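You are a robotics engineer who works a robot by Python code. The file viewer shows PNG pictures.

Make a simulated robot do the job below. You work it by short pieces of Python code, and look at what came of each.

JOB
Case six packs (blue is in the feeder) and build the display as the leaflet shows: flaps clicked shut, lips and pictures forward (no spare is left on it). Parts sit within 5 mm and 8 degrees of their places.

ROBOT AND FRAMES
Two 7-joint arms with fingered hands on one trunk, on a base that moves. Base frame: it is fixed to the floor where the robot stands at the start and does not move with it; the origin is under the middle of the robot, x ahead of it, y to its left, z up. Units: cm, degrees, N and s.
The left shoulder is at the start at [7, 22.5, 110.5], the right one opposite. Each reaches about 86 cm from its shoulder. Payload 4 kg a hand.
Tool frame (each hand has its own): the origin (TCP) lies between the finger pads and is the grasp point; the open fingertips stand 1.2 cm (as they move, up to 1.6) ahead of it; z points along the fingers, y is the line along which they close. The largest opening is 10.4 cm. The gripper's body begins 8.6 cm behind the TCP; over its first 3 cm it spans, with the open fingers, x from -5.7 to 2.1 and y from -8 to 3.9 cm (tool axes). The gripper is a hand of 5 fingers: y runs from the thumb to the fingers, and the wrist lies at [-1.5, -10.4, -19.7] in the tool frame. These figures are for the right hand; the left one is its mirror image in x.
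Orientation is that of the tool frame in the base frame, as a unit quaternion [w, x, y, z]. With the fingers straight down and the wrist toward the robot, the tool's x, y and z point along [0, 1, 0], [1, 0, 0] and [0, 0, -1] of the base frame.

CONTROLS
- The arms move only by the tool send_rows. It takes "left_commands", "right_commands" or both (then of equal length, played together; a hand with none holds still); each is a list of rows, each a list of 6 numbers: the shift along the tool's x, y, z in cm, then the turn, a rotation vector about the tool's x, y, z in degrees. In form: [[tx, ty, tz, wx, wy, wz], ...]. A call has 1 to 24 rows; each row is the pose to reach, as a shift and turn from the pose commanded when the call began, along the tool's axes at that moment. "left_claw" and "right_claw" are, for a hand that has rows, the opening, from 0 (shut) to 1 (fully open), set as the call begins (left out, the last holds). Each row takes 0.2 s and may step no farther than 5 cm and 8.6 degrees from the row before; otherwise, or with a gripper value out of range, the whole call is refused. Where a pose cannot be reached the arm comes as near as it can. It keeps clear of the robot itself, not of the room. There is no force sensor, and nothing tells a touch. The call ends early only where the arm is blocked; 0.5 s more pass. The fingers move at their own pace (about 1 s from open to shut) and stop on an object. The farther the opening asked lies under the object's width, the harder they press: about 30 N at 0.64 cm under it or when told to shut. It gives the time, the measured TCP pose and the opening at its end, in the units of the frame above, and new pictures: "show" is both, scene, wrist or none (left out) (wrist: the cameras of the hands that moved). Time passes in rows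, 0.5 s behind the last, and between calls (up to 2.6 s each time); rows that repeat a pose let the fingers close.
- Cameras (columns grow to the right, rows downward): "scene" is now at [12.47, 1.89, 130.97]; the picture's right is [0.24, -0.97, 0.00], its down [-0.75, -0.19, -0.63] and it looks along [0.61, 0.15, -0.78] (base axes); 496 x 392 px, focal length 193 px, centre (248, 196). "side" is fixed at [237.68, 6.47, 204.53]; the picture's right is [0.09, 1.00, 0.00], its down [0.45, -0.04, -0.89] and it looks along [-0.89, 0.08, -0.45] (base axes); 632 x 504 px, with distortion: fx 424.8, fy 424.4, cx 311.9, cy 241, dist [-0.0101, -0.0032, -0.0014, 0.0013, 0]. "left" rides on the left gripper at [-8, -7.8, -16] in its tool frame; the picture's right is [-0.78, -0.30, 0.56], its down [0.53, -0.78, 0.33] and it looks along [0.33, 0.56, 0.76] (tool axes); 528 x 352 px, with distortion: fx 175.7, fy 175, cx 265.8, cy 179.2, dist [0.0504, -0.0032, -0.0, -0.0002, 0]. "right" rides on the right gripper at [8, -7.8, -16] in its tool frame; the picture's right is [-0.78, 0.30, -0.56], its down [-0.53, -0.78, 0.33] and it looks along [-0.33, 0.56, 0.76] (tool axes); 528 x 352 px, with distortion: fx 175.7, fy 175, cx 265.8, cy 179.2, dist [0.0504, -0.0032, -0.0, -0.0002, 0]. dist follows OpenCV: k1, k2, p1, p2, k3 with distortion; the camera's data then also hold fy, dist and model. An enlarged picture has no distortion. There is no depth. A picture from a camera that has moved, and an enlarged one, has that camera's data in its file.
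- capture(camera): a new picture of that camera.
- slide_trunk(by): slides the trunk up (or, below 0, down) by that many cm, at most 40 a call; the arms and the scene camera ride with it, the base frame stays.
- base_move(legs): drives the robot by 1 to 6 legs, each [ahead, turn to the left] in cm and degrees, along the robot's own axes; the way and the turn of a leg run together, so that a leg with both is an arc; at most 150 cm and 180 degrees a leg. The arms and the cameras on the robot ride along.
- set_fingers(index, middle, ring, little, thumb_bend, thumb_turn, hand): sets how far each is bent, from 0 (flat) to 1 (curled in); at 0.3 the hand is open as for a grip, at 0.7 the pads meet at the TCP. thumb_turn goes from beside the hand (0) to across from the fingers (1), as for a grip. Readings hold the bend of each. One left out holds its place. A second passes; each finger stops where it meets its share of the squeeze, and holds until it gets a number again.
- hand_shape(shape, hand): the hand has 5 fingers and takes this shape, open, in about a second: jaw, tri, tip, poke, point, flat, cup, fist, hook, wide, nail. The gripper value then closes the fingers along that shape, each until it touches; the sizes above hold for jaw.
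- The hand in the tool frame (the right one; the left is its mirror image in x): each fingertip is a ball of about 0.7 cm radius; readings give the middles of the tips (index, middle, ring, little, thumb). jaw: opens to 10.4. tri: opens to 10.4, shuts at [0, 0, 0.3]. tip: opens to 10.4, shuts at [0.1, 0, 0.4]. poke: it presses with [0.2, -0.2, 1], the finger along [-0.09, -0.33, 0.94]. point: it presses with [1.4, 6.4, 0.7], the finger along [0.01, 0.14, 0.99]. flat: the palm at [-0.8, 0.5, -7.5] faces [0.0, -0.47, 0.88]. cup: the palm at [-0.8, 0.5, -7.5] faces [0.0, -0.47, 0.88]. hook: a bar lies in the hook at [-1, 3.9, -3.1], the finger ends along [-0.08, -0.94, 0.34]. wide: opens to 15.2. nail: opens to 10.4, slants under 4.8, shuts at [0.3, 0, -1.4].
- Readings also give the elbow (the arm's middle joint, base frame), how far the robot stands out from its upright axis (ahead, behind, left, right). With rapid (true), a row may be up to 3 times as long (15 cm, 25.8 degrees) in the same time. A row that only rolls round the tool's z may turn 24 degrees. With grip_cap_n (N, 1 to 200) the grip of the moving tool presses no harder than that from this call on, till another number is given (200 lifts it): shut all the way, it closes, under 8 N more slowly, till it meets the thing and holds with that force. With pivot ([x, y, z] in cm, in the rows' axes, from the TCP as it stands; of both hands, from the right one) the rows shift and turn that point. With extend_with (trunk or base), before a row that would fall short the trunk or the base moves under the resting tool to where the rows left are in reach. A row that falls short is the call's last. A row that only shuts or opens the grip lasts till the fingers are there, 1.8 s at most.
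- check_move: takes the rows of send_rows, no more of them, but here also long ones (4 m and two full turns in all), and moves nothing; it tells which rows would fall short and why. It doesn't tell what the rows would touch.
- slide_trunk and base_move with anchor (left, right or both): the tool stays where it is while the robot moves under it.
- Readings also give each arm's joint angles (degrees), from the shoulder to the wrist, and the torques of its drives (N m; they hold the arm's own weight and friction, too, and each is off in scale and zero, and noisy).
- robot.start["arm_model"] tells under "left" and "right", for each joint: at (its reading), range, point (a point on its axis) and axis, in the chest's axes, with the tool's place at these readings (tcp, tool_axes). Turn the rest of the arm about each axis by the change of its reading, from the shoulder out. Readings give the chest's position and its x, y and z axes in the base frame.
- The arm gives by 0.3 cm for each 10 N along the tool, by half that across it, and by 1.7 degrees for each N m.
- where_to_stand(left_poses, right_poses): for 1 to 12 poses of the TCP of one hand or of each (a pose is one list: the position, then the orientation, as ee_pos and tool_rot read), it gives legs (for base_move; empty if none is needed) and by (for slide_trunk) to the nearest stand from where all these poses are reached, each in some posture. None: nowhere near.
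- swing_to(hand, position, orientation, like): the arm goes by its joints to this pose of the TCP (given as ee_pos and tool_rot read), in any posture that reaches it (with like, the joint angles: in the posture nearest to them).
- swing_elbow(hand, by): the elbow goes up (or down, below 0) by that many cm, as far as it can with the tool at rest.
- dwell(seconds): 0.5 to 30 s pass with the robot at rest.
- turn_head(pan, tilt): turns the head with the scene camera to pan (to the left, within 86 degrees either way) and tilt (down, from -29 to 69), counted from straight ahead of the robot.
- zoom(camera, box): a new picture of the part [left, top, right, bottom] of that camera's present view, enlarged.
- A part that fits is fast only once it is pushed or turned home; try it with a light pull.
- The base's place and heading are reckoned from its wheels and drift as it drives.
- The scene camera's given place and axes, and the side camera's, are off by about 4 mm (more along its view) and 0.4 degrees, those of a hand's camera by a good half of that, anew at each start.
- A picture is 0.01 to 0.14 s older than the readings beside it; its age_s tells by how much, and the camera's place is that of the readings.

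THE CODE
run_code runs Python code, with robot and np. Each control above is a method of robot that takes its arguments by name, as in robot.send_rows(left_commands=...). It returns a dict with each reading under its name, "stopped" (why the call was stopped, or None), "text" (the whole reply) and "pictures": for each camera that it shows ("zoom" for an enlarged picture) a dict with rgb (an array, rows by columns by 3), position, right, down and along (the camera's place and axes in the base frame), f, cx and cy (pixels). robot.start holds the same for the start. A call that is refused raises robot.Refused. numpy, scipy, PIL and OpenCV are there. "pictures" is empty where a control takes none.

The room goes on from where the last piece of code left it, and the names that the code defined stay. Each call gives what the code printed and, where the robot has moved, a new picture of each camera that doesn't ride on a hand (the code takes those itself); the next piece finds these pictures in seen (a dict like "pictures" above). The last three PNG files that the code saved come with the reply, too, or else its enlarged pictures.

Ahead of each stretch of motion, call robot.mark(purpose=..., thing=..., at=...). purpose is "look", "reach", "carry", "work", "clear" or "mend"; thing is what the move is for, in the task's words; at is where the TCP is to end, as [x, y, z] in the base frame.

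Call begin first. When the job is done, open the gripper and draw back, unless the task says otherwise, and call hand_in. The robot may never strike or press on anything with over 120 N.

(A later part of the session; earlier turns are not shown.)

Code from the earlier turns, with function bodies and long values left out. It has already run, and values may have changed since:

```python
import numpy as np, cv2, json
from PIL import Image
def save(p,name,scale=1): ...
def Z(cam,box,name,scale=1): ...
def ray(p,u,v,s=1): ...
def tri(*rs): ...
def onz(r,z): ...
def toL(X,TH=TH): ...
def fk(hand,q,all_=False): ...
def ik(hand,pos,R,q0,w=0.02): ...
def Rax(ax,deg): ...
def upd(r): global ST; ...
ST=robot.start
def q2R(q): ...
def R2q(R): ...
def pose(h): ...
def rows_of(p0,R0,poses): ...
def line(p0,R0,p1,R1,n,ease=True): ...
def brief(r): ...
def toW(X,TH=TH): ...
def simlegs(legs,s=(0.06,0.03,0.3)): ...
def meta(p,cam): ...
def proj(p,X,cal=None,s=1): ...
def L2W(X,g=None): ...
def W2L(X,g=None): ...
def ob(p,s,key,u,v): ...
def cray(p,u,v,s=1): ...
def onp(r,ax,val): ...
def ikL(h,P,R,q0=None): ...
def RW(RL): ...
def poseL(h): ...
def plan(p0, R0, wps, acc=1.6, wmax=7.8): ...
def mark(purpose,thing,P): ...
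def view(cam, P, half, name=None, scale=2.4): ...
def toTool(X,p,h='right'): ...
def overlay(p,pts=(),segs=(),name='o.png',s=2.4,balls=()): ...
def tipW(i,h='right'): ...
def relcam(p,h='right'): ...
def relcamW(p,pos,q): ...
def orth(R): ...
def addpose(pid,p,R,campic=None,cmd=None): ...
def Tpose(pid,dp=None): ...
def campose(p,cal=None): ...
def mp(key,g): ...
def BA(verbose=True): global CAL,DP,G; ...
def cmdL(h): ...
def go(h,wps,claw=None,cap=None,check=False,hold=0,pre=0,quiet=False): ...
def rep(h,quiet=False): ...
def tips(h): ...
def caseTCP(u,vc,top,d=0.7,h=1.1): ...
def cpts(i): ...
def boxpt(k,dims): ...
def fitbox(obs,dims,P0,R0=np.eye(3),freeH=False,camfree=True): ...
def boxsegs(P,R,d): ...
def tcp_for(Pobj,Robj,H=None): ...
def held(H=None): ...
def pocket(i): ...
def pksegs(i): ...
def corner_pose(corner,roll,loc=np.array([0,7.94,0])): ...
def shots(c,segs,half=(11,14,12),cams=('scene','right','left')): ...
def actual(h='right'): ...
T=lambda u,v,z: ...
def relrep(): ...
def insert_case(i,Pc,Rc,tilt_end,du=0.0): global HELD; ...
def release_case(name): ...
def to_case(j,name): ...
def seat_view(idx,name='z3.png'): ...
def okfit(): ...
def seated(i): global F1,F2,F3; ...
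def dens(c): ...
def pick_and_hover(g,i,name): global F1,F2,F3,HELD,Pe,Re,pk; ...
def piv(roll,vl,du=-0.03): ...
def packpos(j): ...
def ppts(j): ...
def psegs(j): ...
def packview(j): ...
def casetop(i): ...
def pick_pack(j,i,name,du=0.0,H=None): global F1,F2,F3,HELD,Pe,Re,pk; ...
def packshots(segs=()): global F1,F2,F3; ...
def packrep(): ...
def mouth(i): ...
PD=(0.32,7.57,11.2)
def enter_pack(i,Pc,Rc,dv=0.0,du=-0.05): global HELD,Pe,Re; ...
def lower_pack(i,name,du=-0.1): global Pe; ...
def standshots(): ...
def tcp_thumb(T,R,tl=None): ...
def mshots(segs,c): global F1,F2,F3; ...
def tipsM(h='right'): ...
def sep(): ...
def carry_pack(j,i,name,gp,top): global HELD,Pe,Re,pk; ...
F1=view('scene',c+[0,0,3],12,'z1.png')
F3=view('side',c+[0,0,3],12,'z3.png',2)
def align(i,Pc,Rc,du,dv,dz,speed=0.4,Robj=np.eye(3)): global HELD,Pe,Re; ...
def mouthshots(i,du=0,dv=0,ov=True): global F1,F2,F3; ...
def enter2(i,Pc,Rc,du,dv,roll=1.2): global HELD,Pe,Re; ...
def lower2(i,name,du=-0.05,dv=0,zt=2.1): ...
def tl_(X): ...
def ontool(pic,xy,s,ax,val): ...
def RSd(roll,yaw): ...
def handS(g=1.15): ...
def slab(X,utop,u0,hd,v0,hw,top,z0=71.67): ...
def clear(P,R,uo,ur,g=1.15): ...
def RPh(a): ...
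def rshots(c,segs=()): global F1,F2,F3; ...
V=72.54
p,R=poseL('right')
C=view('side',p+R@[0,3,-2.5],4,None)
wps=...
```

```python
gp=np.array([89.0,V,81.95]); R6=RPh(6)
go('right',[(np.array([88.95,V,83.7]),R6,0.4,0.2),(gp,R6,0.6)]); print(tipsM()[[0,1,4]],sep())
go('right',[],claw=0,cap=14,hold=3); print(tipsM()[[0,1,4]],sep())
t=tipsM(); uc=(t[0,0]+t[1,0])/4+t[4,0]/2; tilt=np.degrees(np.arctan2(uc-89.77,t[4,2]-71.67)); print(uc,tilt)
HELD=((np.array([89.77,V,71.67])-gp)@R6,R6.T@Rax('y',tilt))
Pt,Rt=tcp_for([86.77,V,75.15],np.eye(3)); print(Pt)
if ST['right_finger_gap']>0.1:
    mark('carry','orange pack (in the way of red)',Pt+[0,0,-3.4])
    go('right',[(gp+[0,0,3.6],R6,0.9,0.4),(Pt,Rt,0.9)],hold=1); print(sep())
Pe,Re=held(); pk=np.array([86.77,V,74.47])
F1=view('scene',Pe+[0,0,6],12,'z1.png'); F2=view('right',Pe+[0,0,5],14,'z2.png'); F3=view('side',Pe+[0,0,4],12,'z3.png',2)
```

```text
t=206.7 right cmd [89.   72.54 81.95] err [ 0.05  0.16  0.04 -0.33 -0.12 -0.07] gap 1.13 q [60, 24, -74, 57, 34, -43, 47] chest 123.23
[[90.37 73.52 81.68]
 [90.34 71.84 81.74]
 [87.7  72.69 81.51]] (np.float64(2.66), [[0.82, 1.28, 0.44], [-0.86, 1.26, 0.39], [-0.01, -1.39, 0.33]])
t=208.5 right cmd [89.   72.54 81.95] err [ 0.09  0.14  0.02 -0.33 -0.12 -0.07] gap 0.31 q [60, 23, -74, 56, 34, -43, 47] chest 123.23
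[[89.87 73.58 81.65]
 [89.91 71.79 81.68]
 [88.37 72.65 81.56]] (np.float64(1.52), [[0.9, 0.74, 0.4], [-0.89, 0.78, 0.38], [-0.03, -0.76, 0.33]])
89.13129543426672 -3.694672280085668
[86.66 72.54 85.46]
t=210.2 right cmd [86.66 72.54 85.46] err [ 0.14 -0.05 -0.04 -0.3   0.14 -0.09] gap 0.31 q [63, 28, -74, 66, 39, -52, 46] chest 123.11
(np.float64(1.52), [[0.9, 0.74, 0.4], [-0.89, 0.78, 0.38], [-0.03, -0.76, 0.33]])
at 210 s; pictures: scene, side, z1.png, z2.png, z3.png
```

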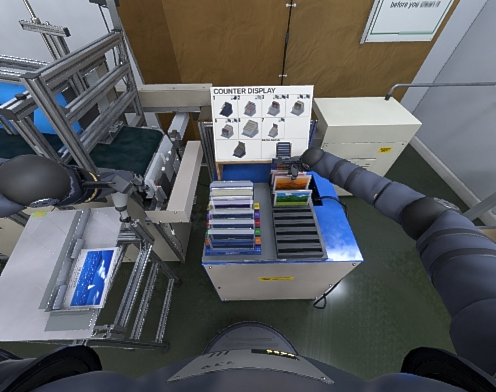

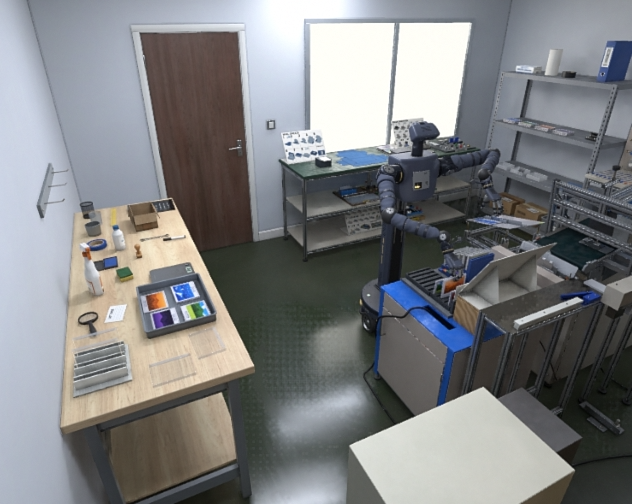

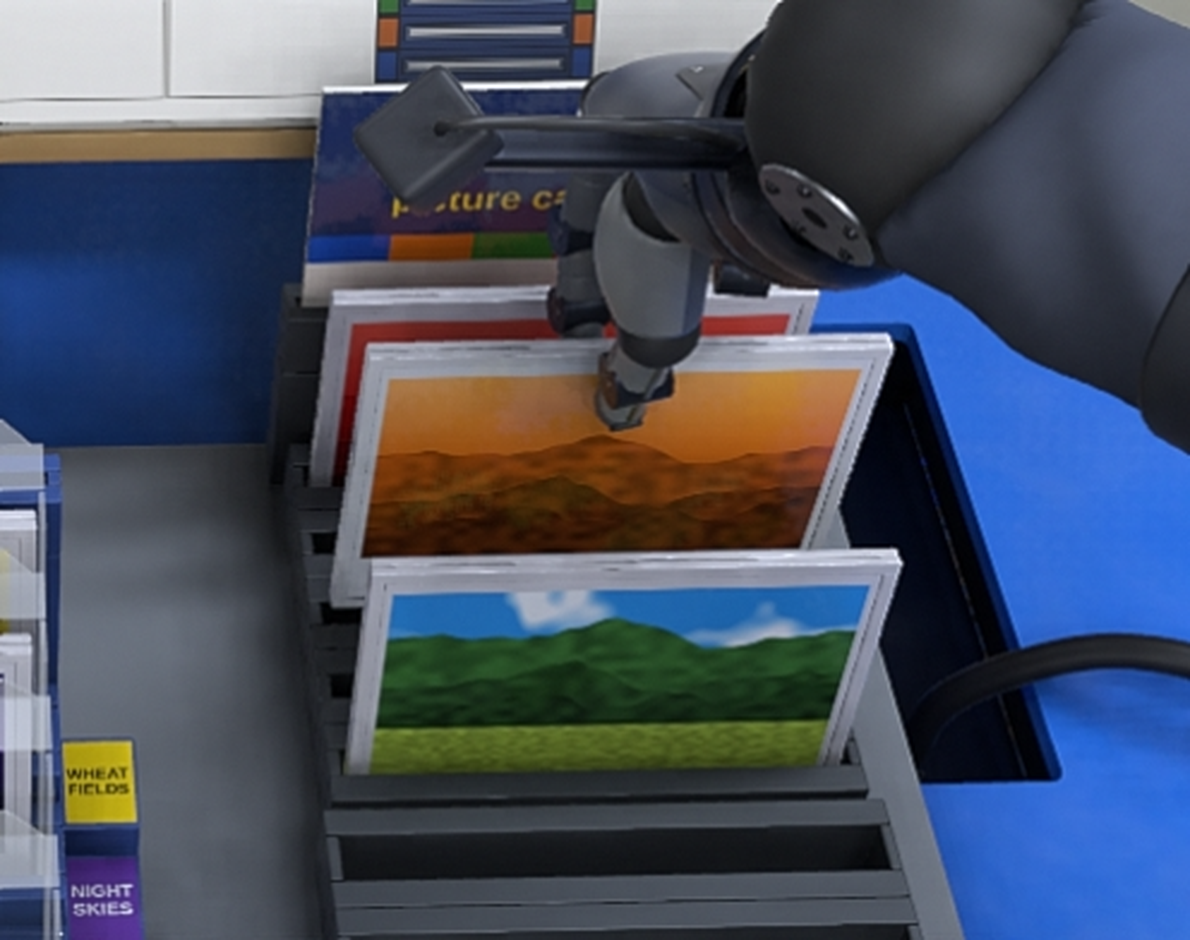

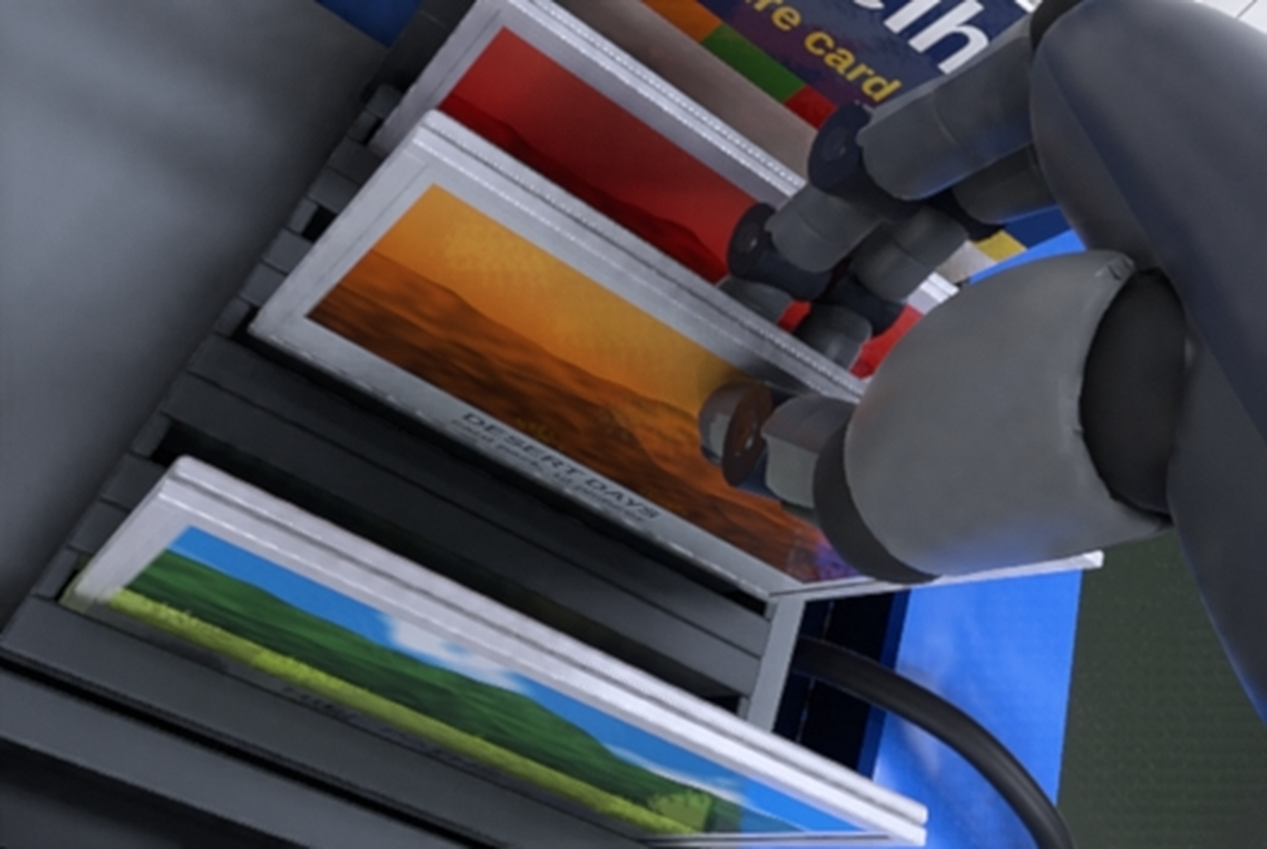

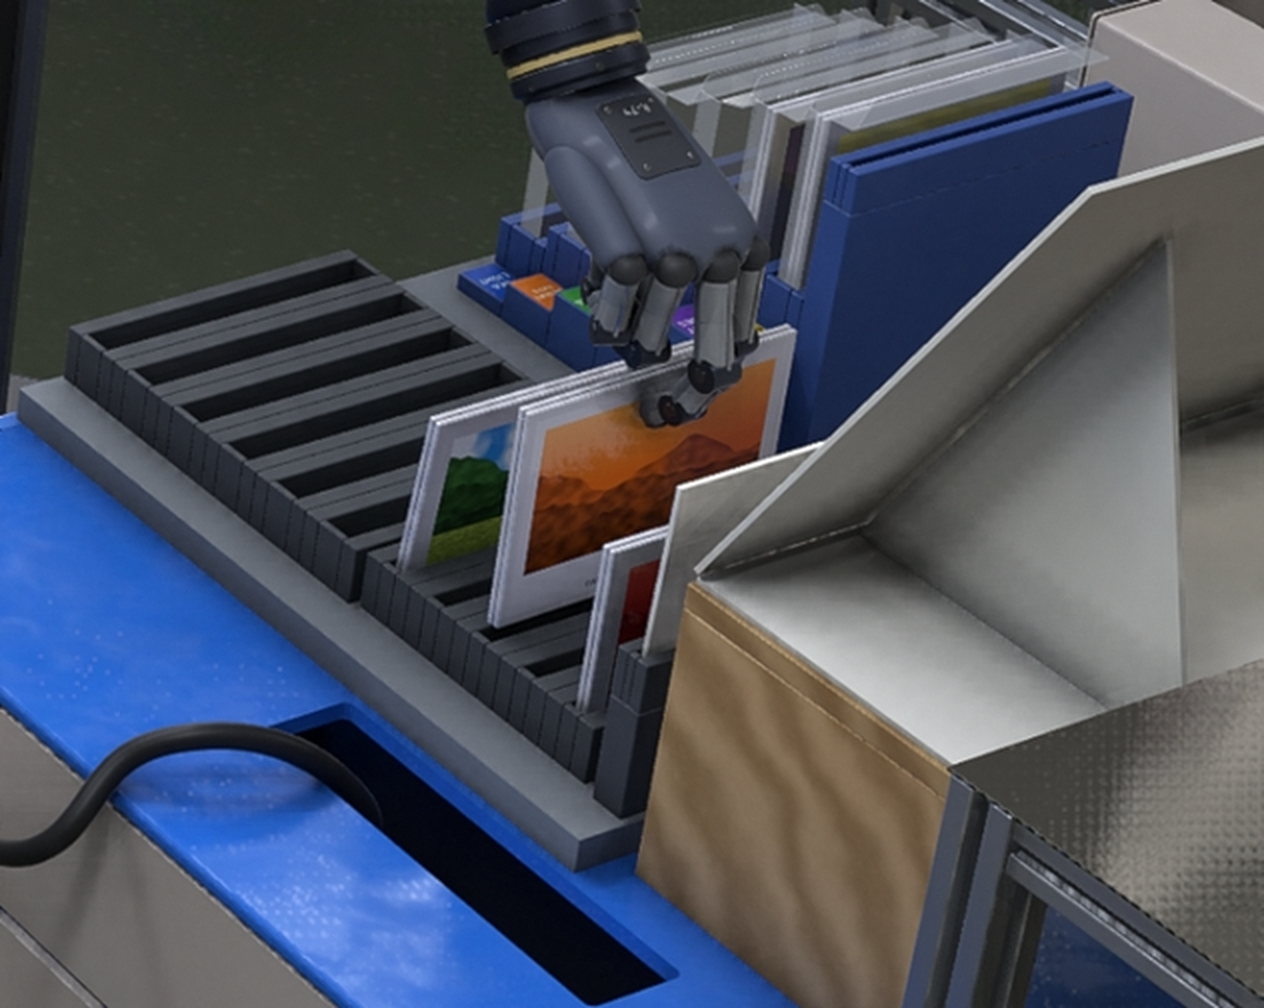

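```python
Pc,Rc=fitbox([(F1,2.4,{'tBL':(365,344),'tFL':(366,359),'bFL':(332,607),'tBR':(890,335),'tFR':(894,350)}),
 (F2,2.4,{'tBL':(433,108),'tFL':(414,133),'bFL':(247,333),'bFR':(768,601),'tFR':(1102,568)}),
 (F3,2,{'tBR':(527,411),'tFR':(518,406),'tBL':(796,329),'bBR':(496,629),'bFR':(487,622)})],PD,Pe); packrep()
A=view('right',np.array([86.77,79.5,74.5]),3,'z1.png'); B=view('right',np.array([86.77,65.5,74.5]),3,'z2.png'); C=view('side',np.array([86.77,66,74.5]),3,None)
segs=boxsegs(Pc,Rc,PD)+[(np.array([86.77+a,V-7.7,74.47]),np.array([86.77+a,V+7.7,74.47])) for a in(-.43,.43)]+[(np.array([86.34,V+b,74.47]),np.array([87.2,V+b,74.47])) for b in(-7.7,7.7)]
overlay(F2,segs=segs,name='z3.png')
```

```text
bottom [86.8  72.58 75.29] rot [ 0.41 -0.49  0.35] H 11.2 sd [  0.04   0.03   0.03   0.15   0.21   0.16 100.  ] res [1, 0, 2, 0, -1, 0, -2, -1, -1, 0, 0, -1, -1, 2, 1, -2, 1, 0, -1, 0, 0, 1, 0, 0, -1, 0, 0, -1, -1, -1]
euler [ 0.4  -0.49  0.35] corners rel mouth [-0.01  7.61  0.87] [ 0.08 -7.53  0.77] top [-0.06 -0.04 12.02]
at 210 s; pictures: z1.png, z2.png, z3.png
```

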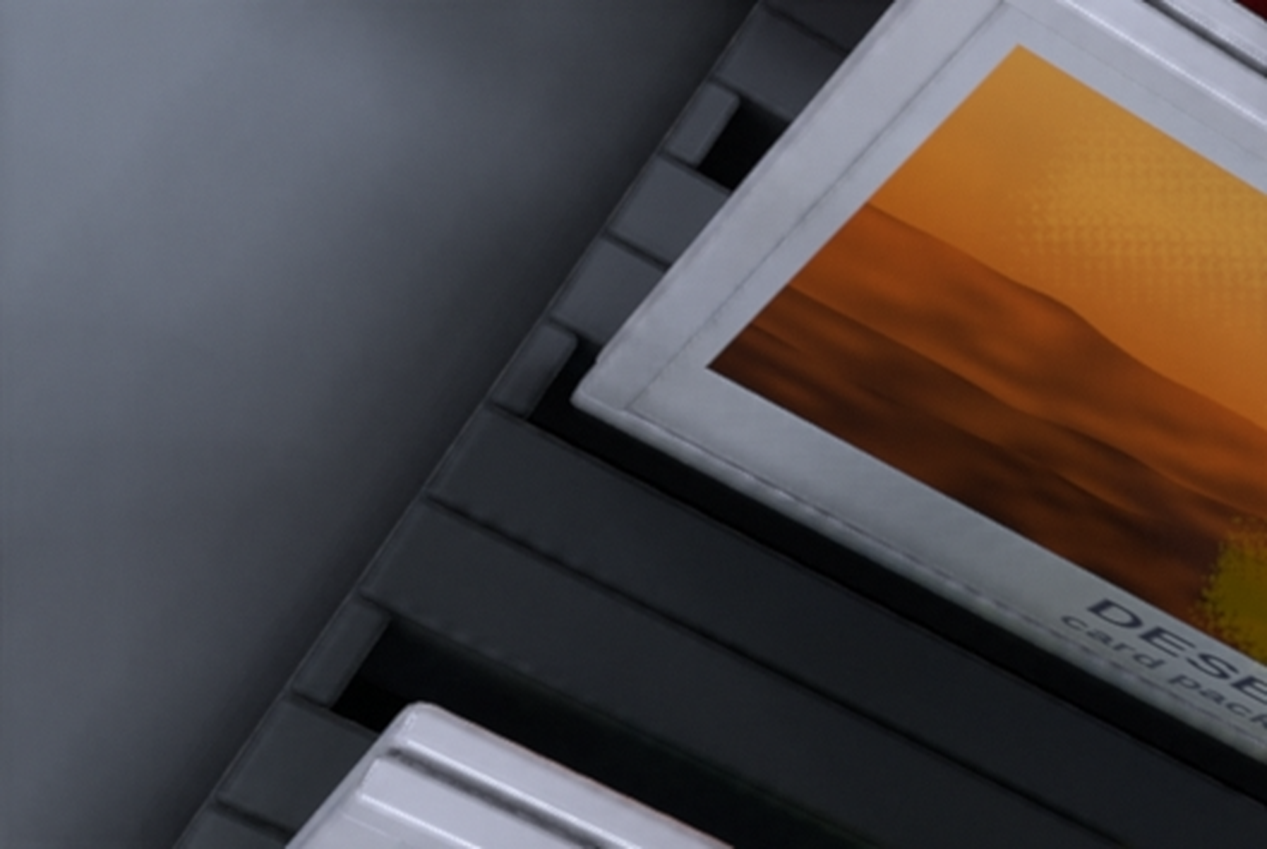

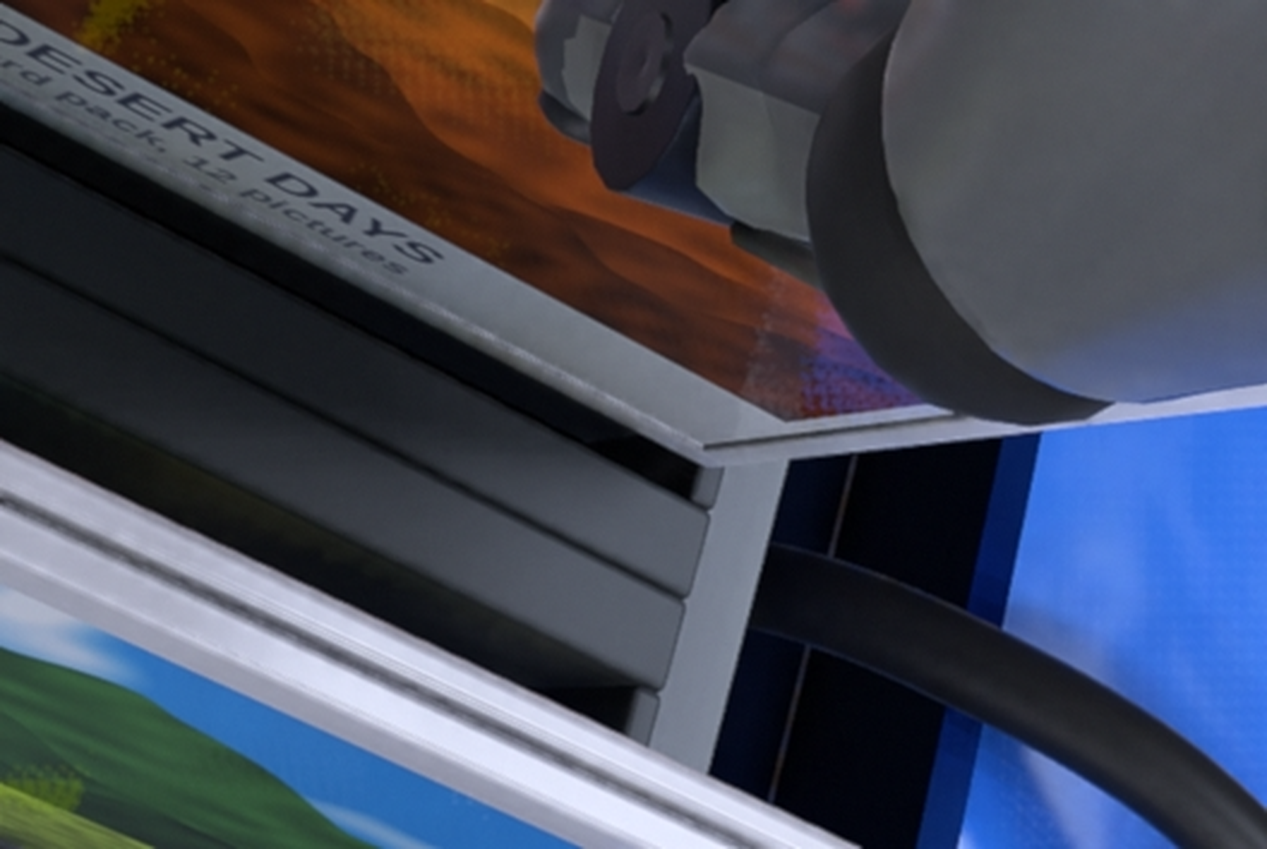

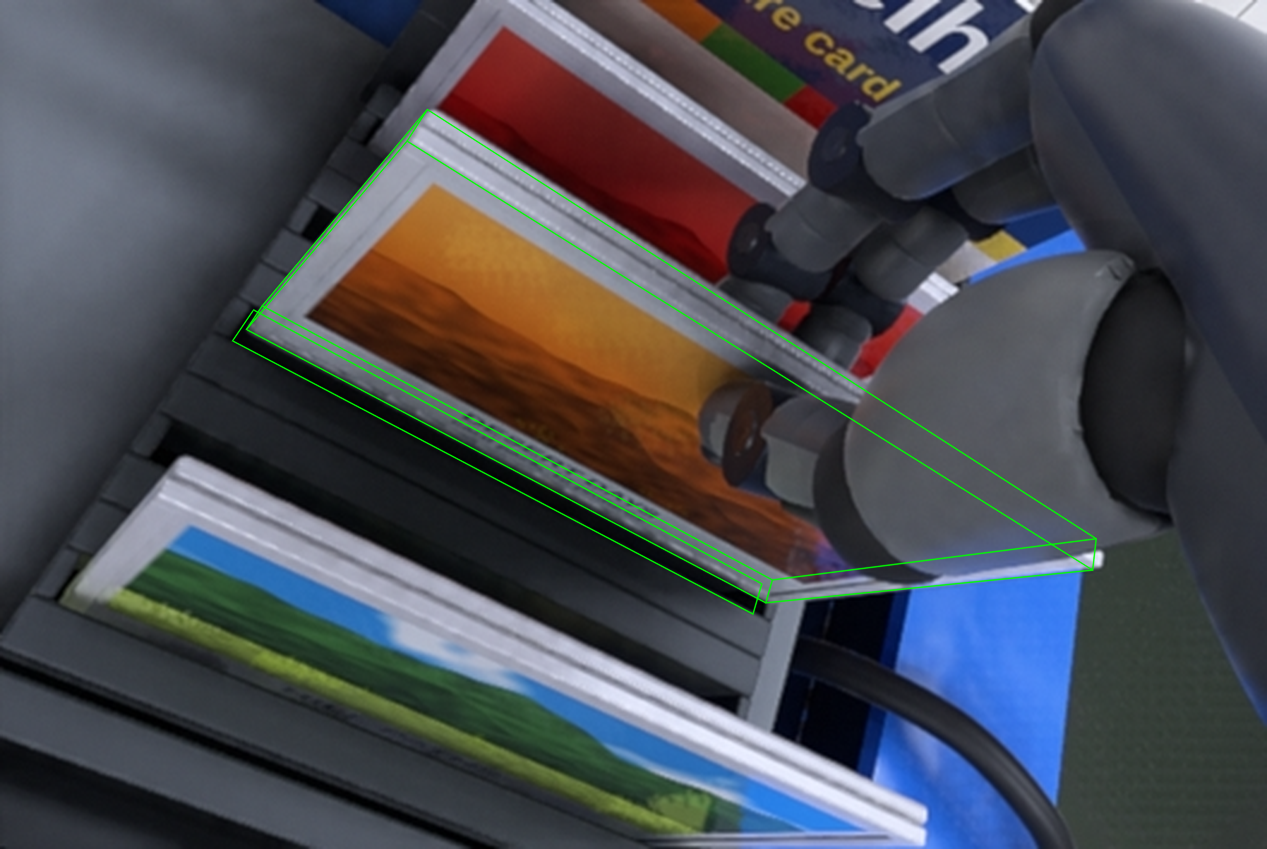

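```python
p0,R0=cmdL('right'); HELD=((Pc-p0)@R0,R0.T@Rc)
P1,R1=tcp_for([86.75,V+0.02,74.9],np.eye(3)); P2,R2=tcp_for([86.75,V+0.02,73.9],np.eye(3))
go('right',[(P1,R1,0.3),(P2,R2,0.4)]); print(sep())
Pe,Re=held(); segs=boxsegs(Pe,Re,PD)
overlay(view('right',Pe+[0,0,5],14),segs=segs,name='z1.png'); overlay(view('side',Pe+[0,0,4],12),segs=segs,name='z2.png',s=2)
```

```text
t=211.4 right cmd [86.7  72.59 84.07] err [ 0.02  0.16 -0.01  0.22  0.28  0.26] gap 0.31 q [62, 27, -75, 64, 39, -51, 46] chest 123.11
(np.float64(1.6), [[0.9, 0.74, 0.4], [-0.88, 0.93, 0.31], [-0.03, -0.76, 0.33]])
at 211 s; pictures: scene, side, z1.png, z2.png
```

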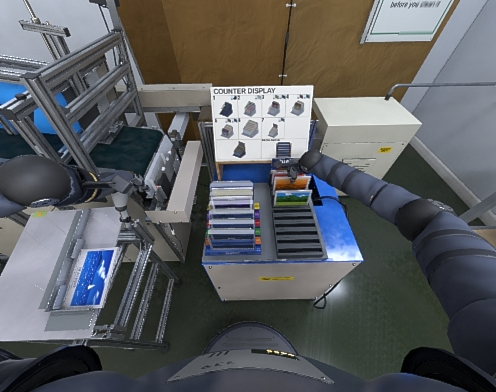

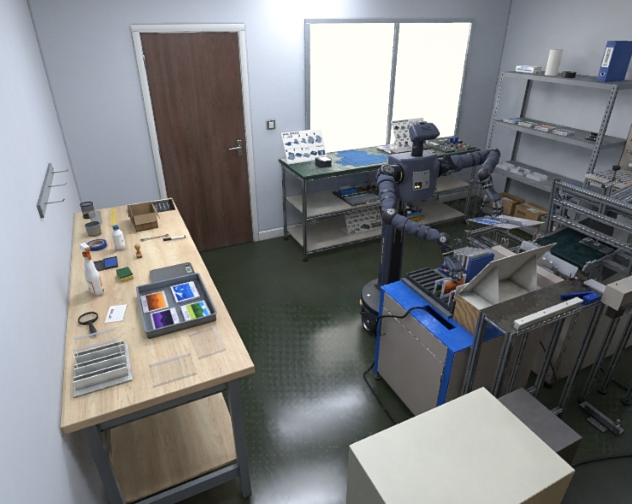

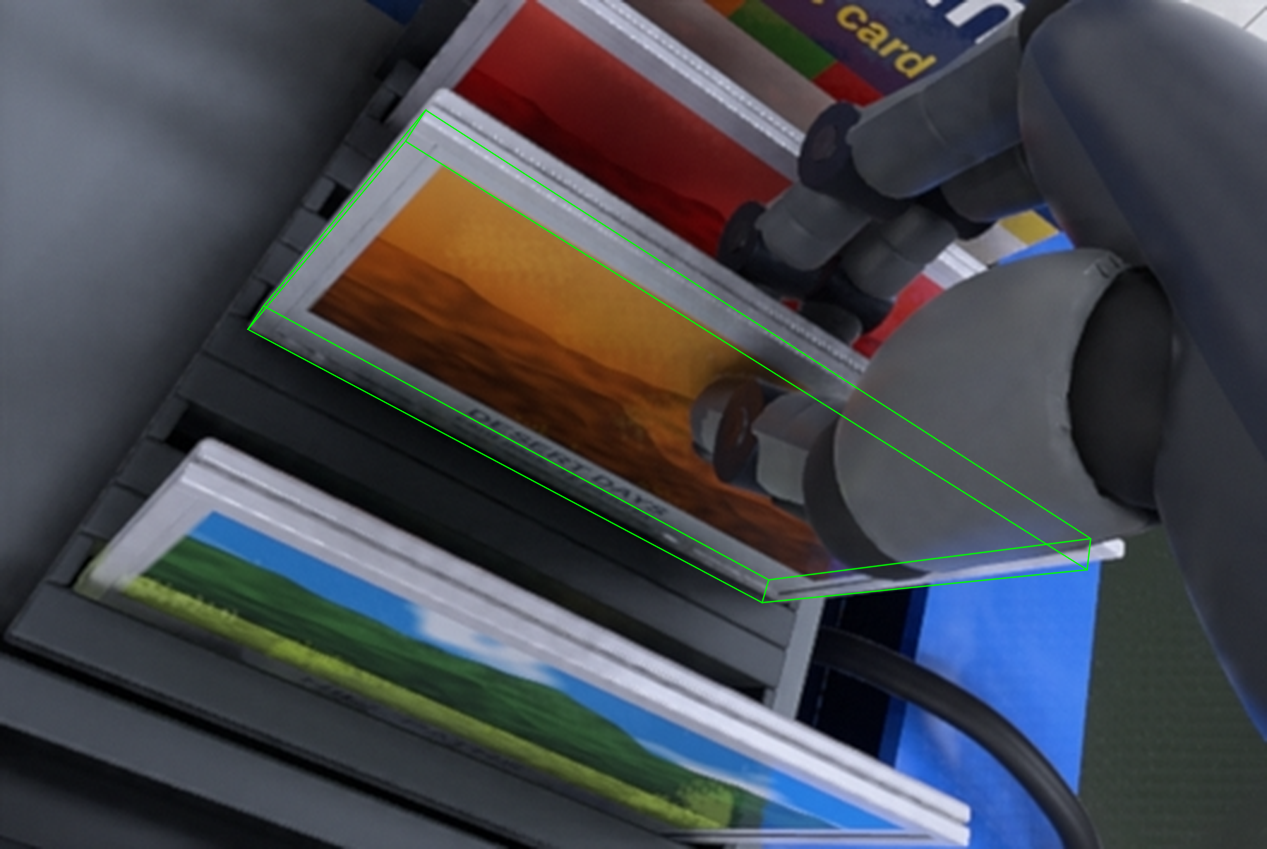

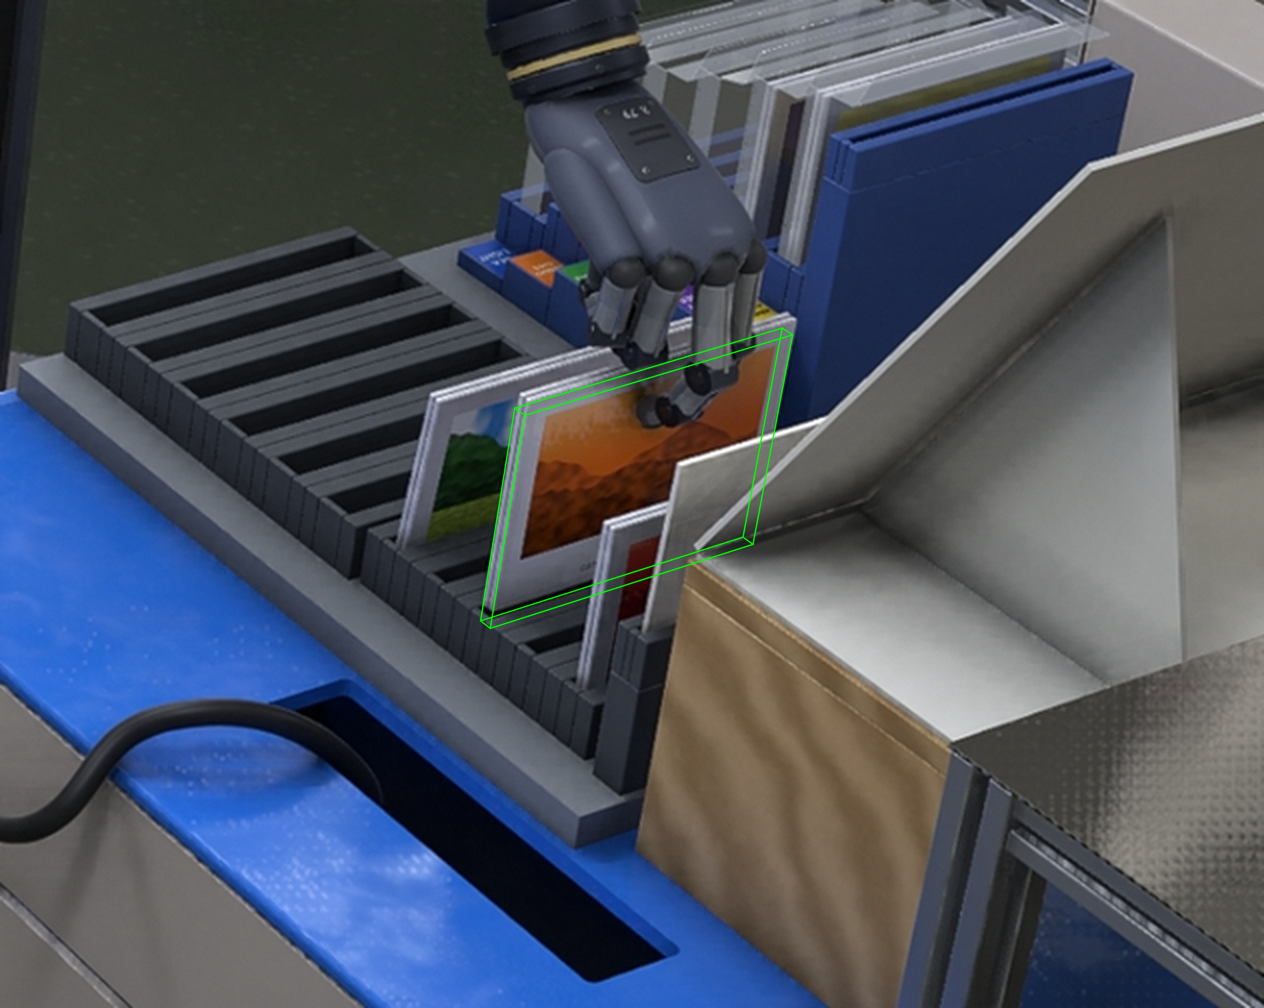

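```python
A=view('right',np.array([86.77,79.5,74.5]),3,'z1.png'); B=view('right',np.array([86.77,65.5,74.5]),3,'z2.png'); C=view('side',np.array([86.77,65.2,74.5]),3,None)
Image.fromarray(C['rgb']).crop((246,196,386,308)).resize((1120,896),Image.LANCZOS).point(lambda x:255*(x/255)**0.6).save('z3.png')
for n in('z1.png','z2.png'): Image.open(n).point(lambda x:255*(x/255)**0.55).save(n)
```

```text
at 211 s; pictures: z3.png, z1.png, z2.png
```

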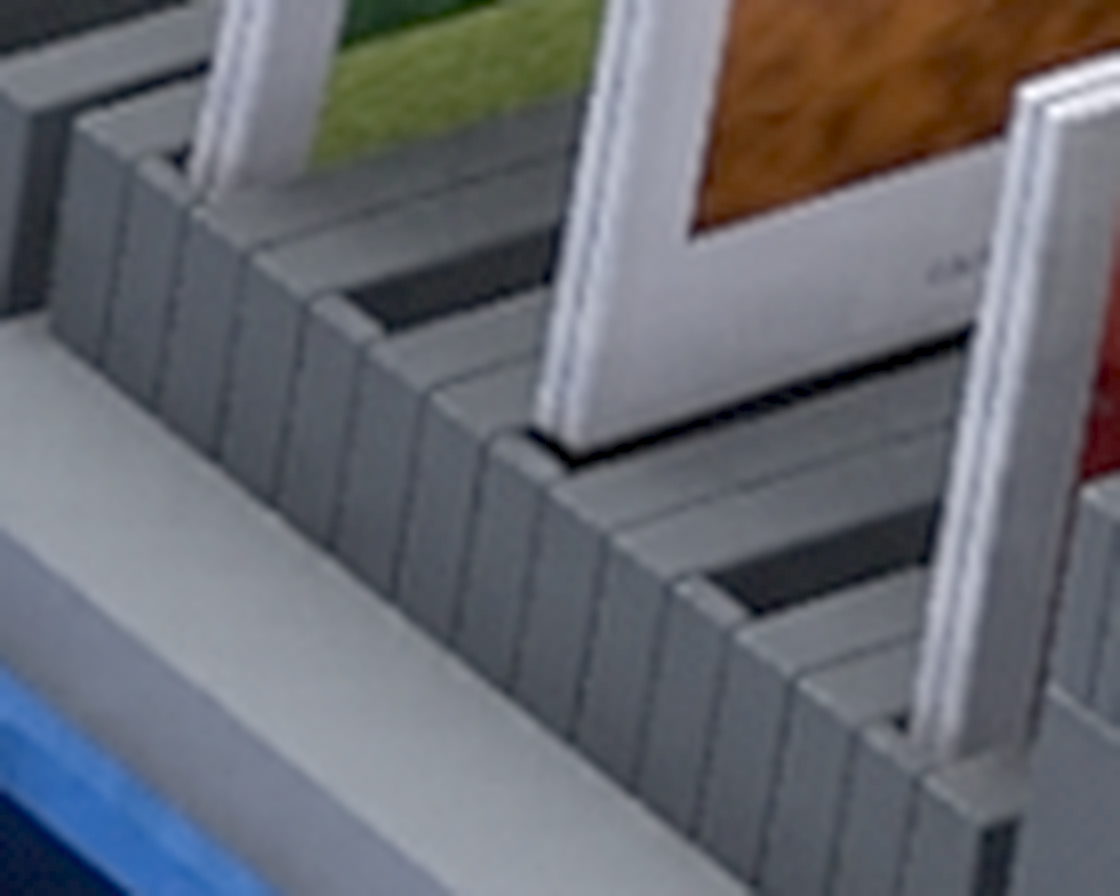

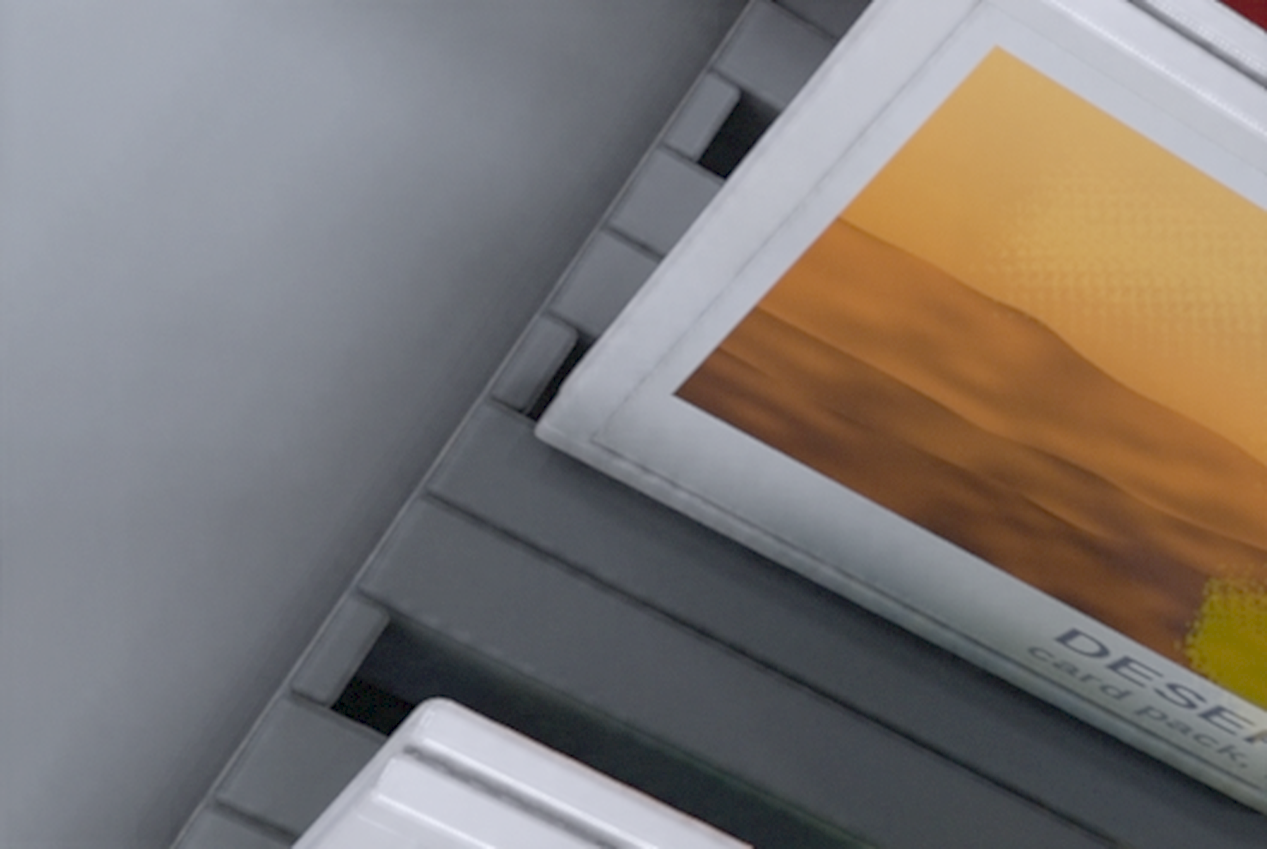

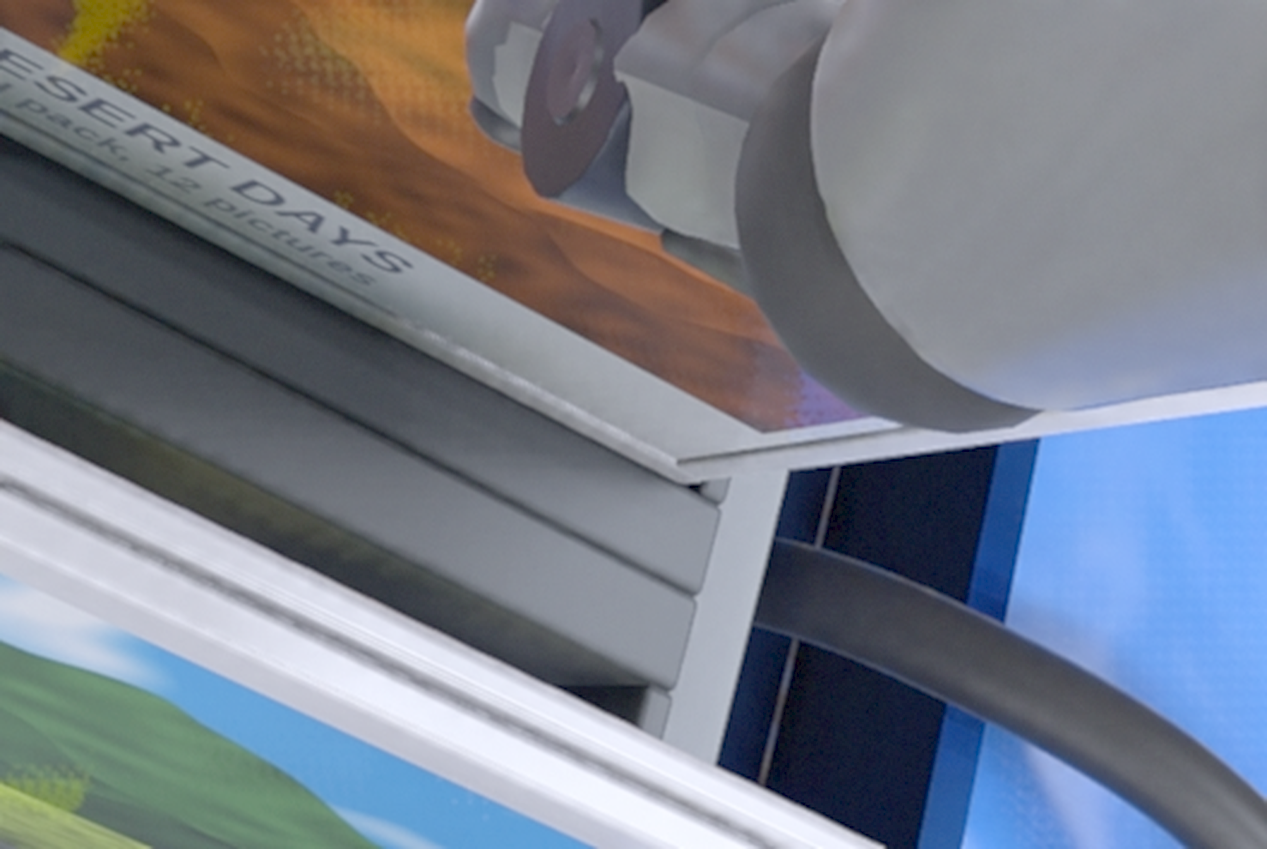

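```python
p0,R0=cmdL('right')
go('right',[(p0+[0.05,-0.03,0.3],R0,0.3),(p0+[0.22,-0.04,0.3],R0,0.15),(p0+[0.22,-0.04,-0.6],R0,0.3)]); print(sep())
A=view('right',np.array([86.77,79.5,74.5]),3,'z1.png'); C=view('side',np.array([86.77,65.2,74.5]),3,None)
Image.fromarray(C['rgb']).crop((246,196,386,308)).resize((1120,896),Image.LANCZOS).point(lambda x:255*(x/255)**0.6).save('z3.png')
```

```text
t=212.9 right cmd [86.92 72.55 83.47] err [ 0.13  0.15 -0.04  0.22  0.28  0.26] gap 0.31 q [61, 26, -74, 63, 39, -50, 45] chest 123.11
(np.float64(1.6), [[0.9, 0.74, 0.4], [-0.88, 0.93, 0.31], [-0.03, -0.76, 0.33]])
at 213 s; pictures: scene, side, z1.png, z3.png
```

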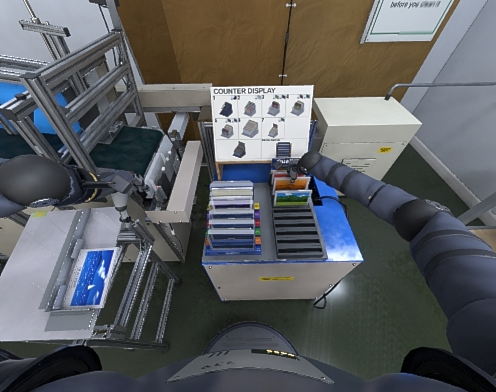

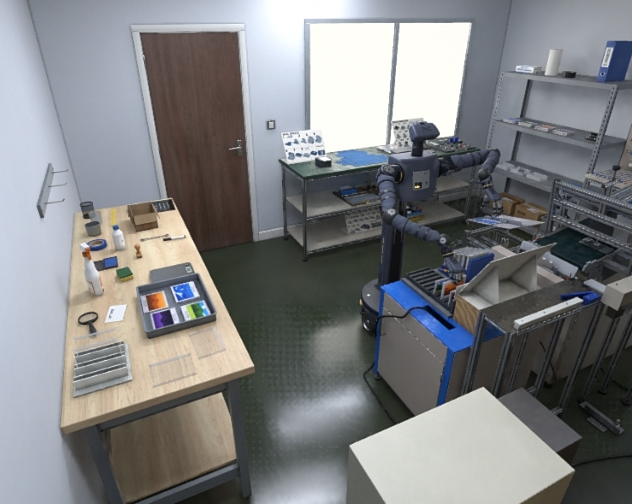

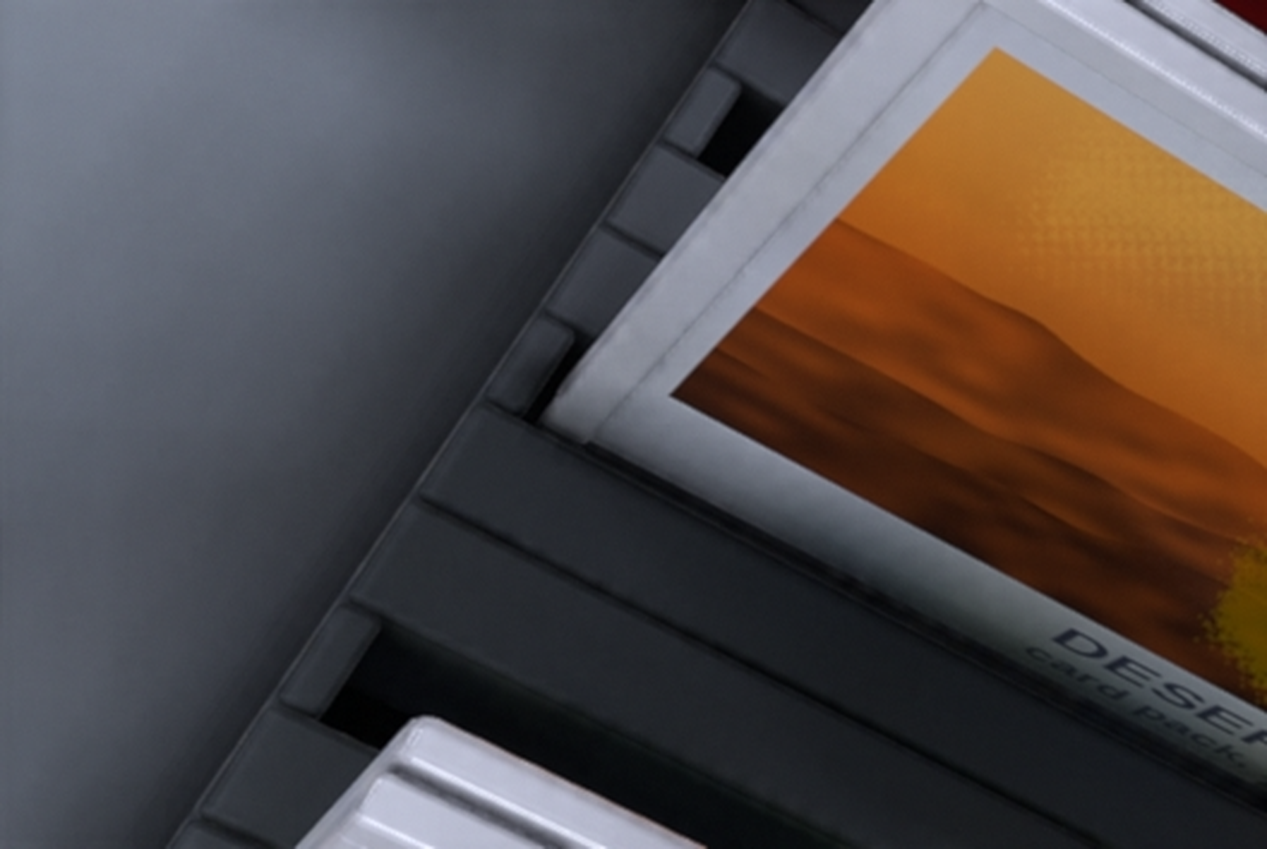

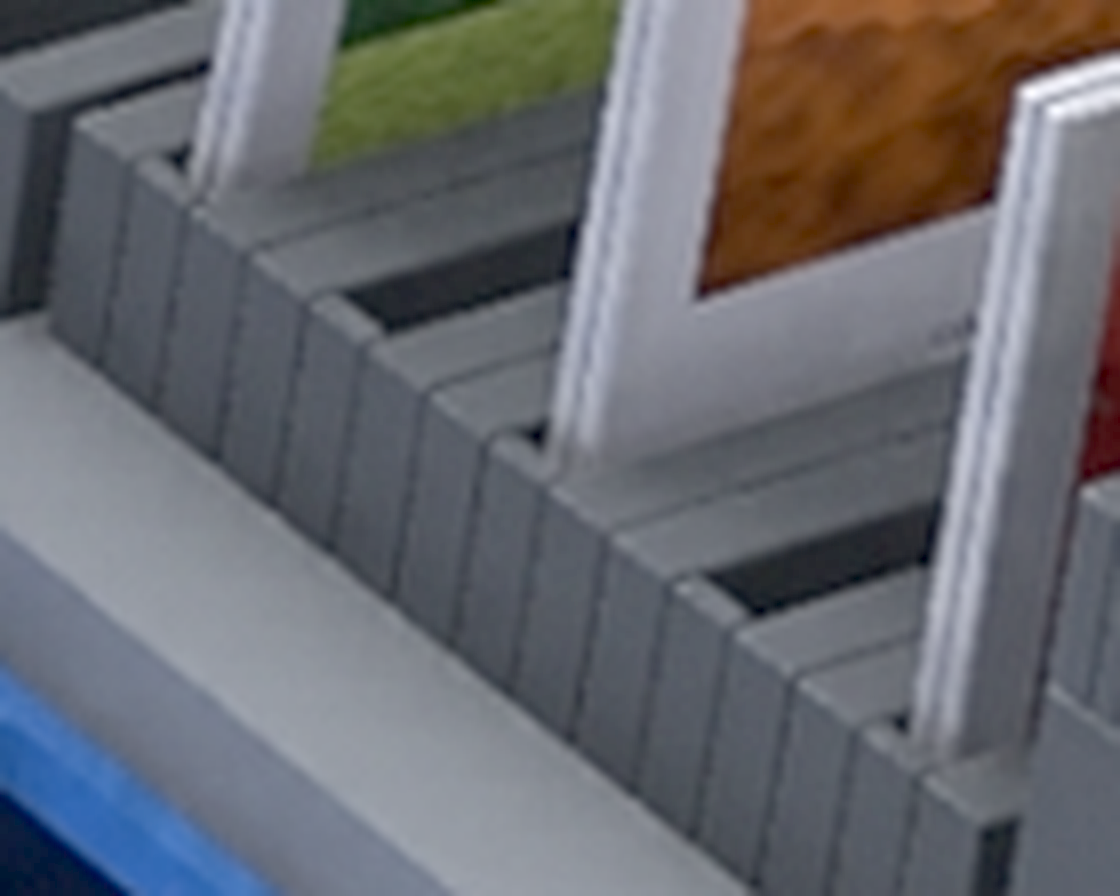

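```python
p0,R0=cmdL('right')
p1=p0+[-0.2,-0.05,-1.95]
go('right',[(p1,R0,0.7)])
mark('reach','red pack',[92.05,V,81.9])
wps=[(p1+[0,0,3.6],R0,1.2,1.0),(np.array([91.8,V,85.6]),RPh(25),1.8,0.8),(np.array([92.45,V,84.5]),RPh(25),0.8)]
go('right',wps,claw=0.115,pre=3); print(tipsM()[[0,1,4]],sep())
rshots(np.array([92,72.5,83]),psegs(2)+psegs(4))
```

```text
t=213.9 right cmd [86.72 72.5  81.52] err [ 0.21 -0.05  0.07  0.22  0.28  0.26] gap 0.37 q [60, 26, -75, 60, 38, -48, 45] chest 123.11
t=217.6 right cmd [92.45 72.54 84.5 ] err [ 0.15  0.14 -0.17 -0.24  0.26 -0.17] gap 1.18 q [54, 24, -69, 59, 3, -33, 68] chest 123.09
[[93.91 73.55 84.58]
 [93.9  71.73 84.52]
 [91.46 72.53 83.46]] (np.float64(2.68), [[0.87, 1.29, 0.32], [-0.95, 1.26, 0.38], [-0.15, -1.4, 0.31]])
at 218 s; pictures: scene, side, z1.png, z2.png, z3.png
```

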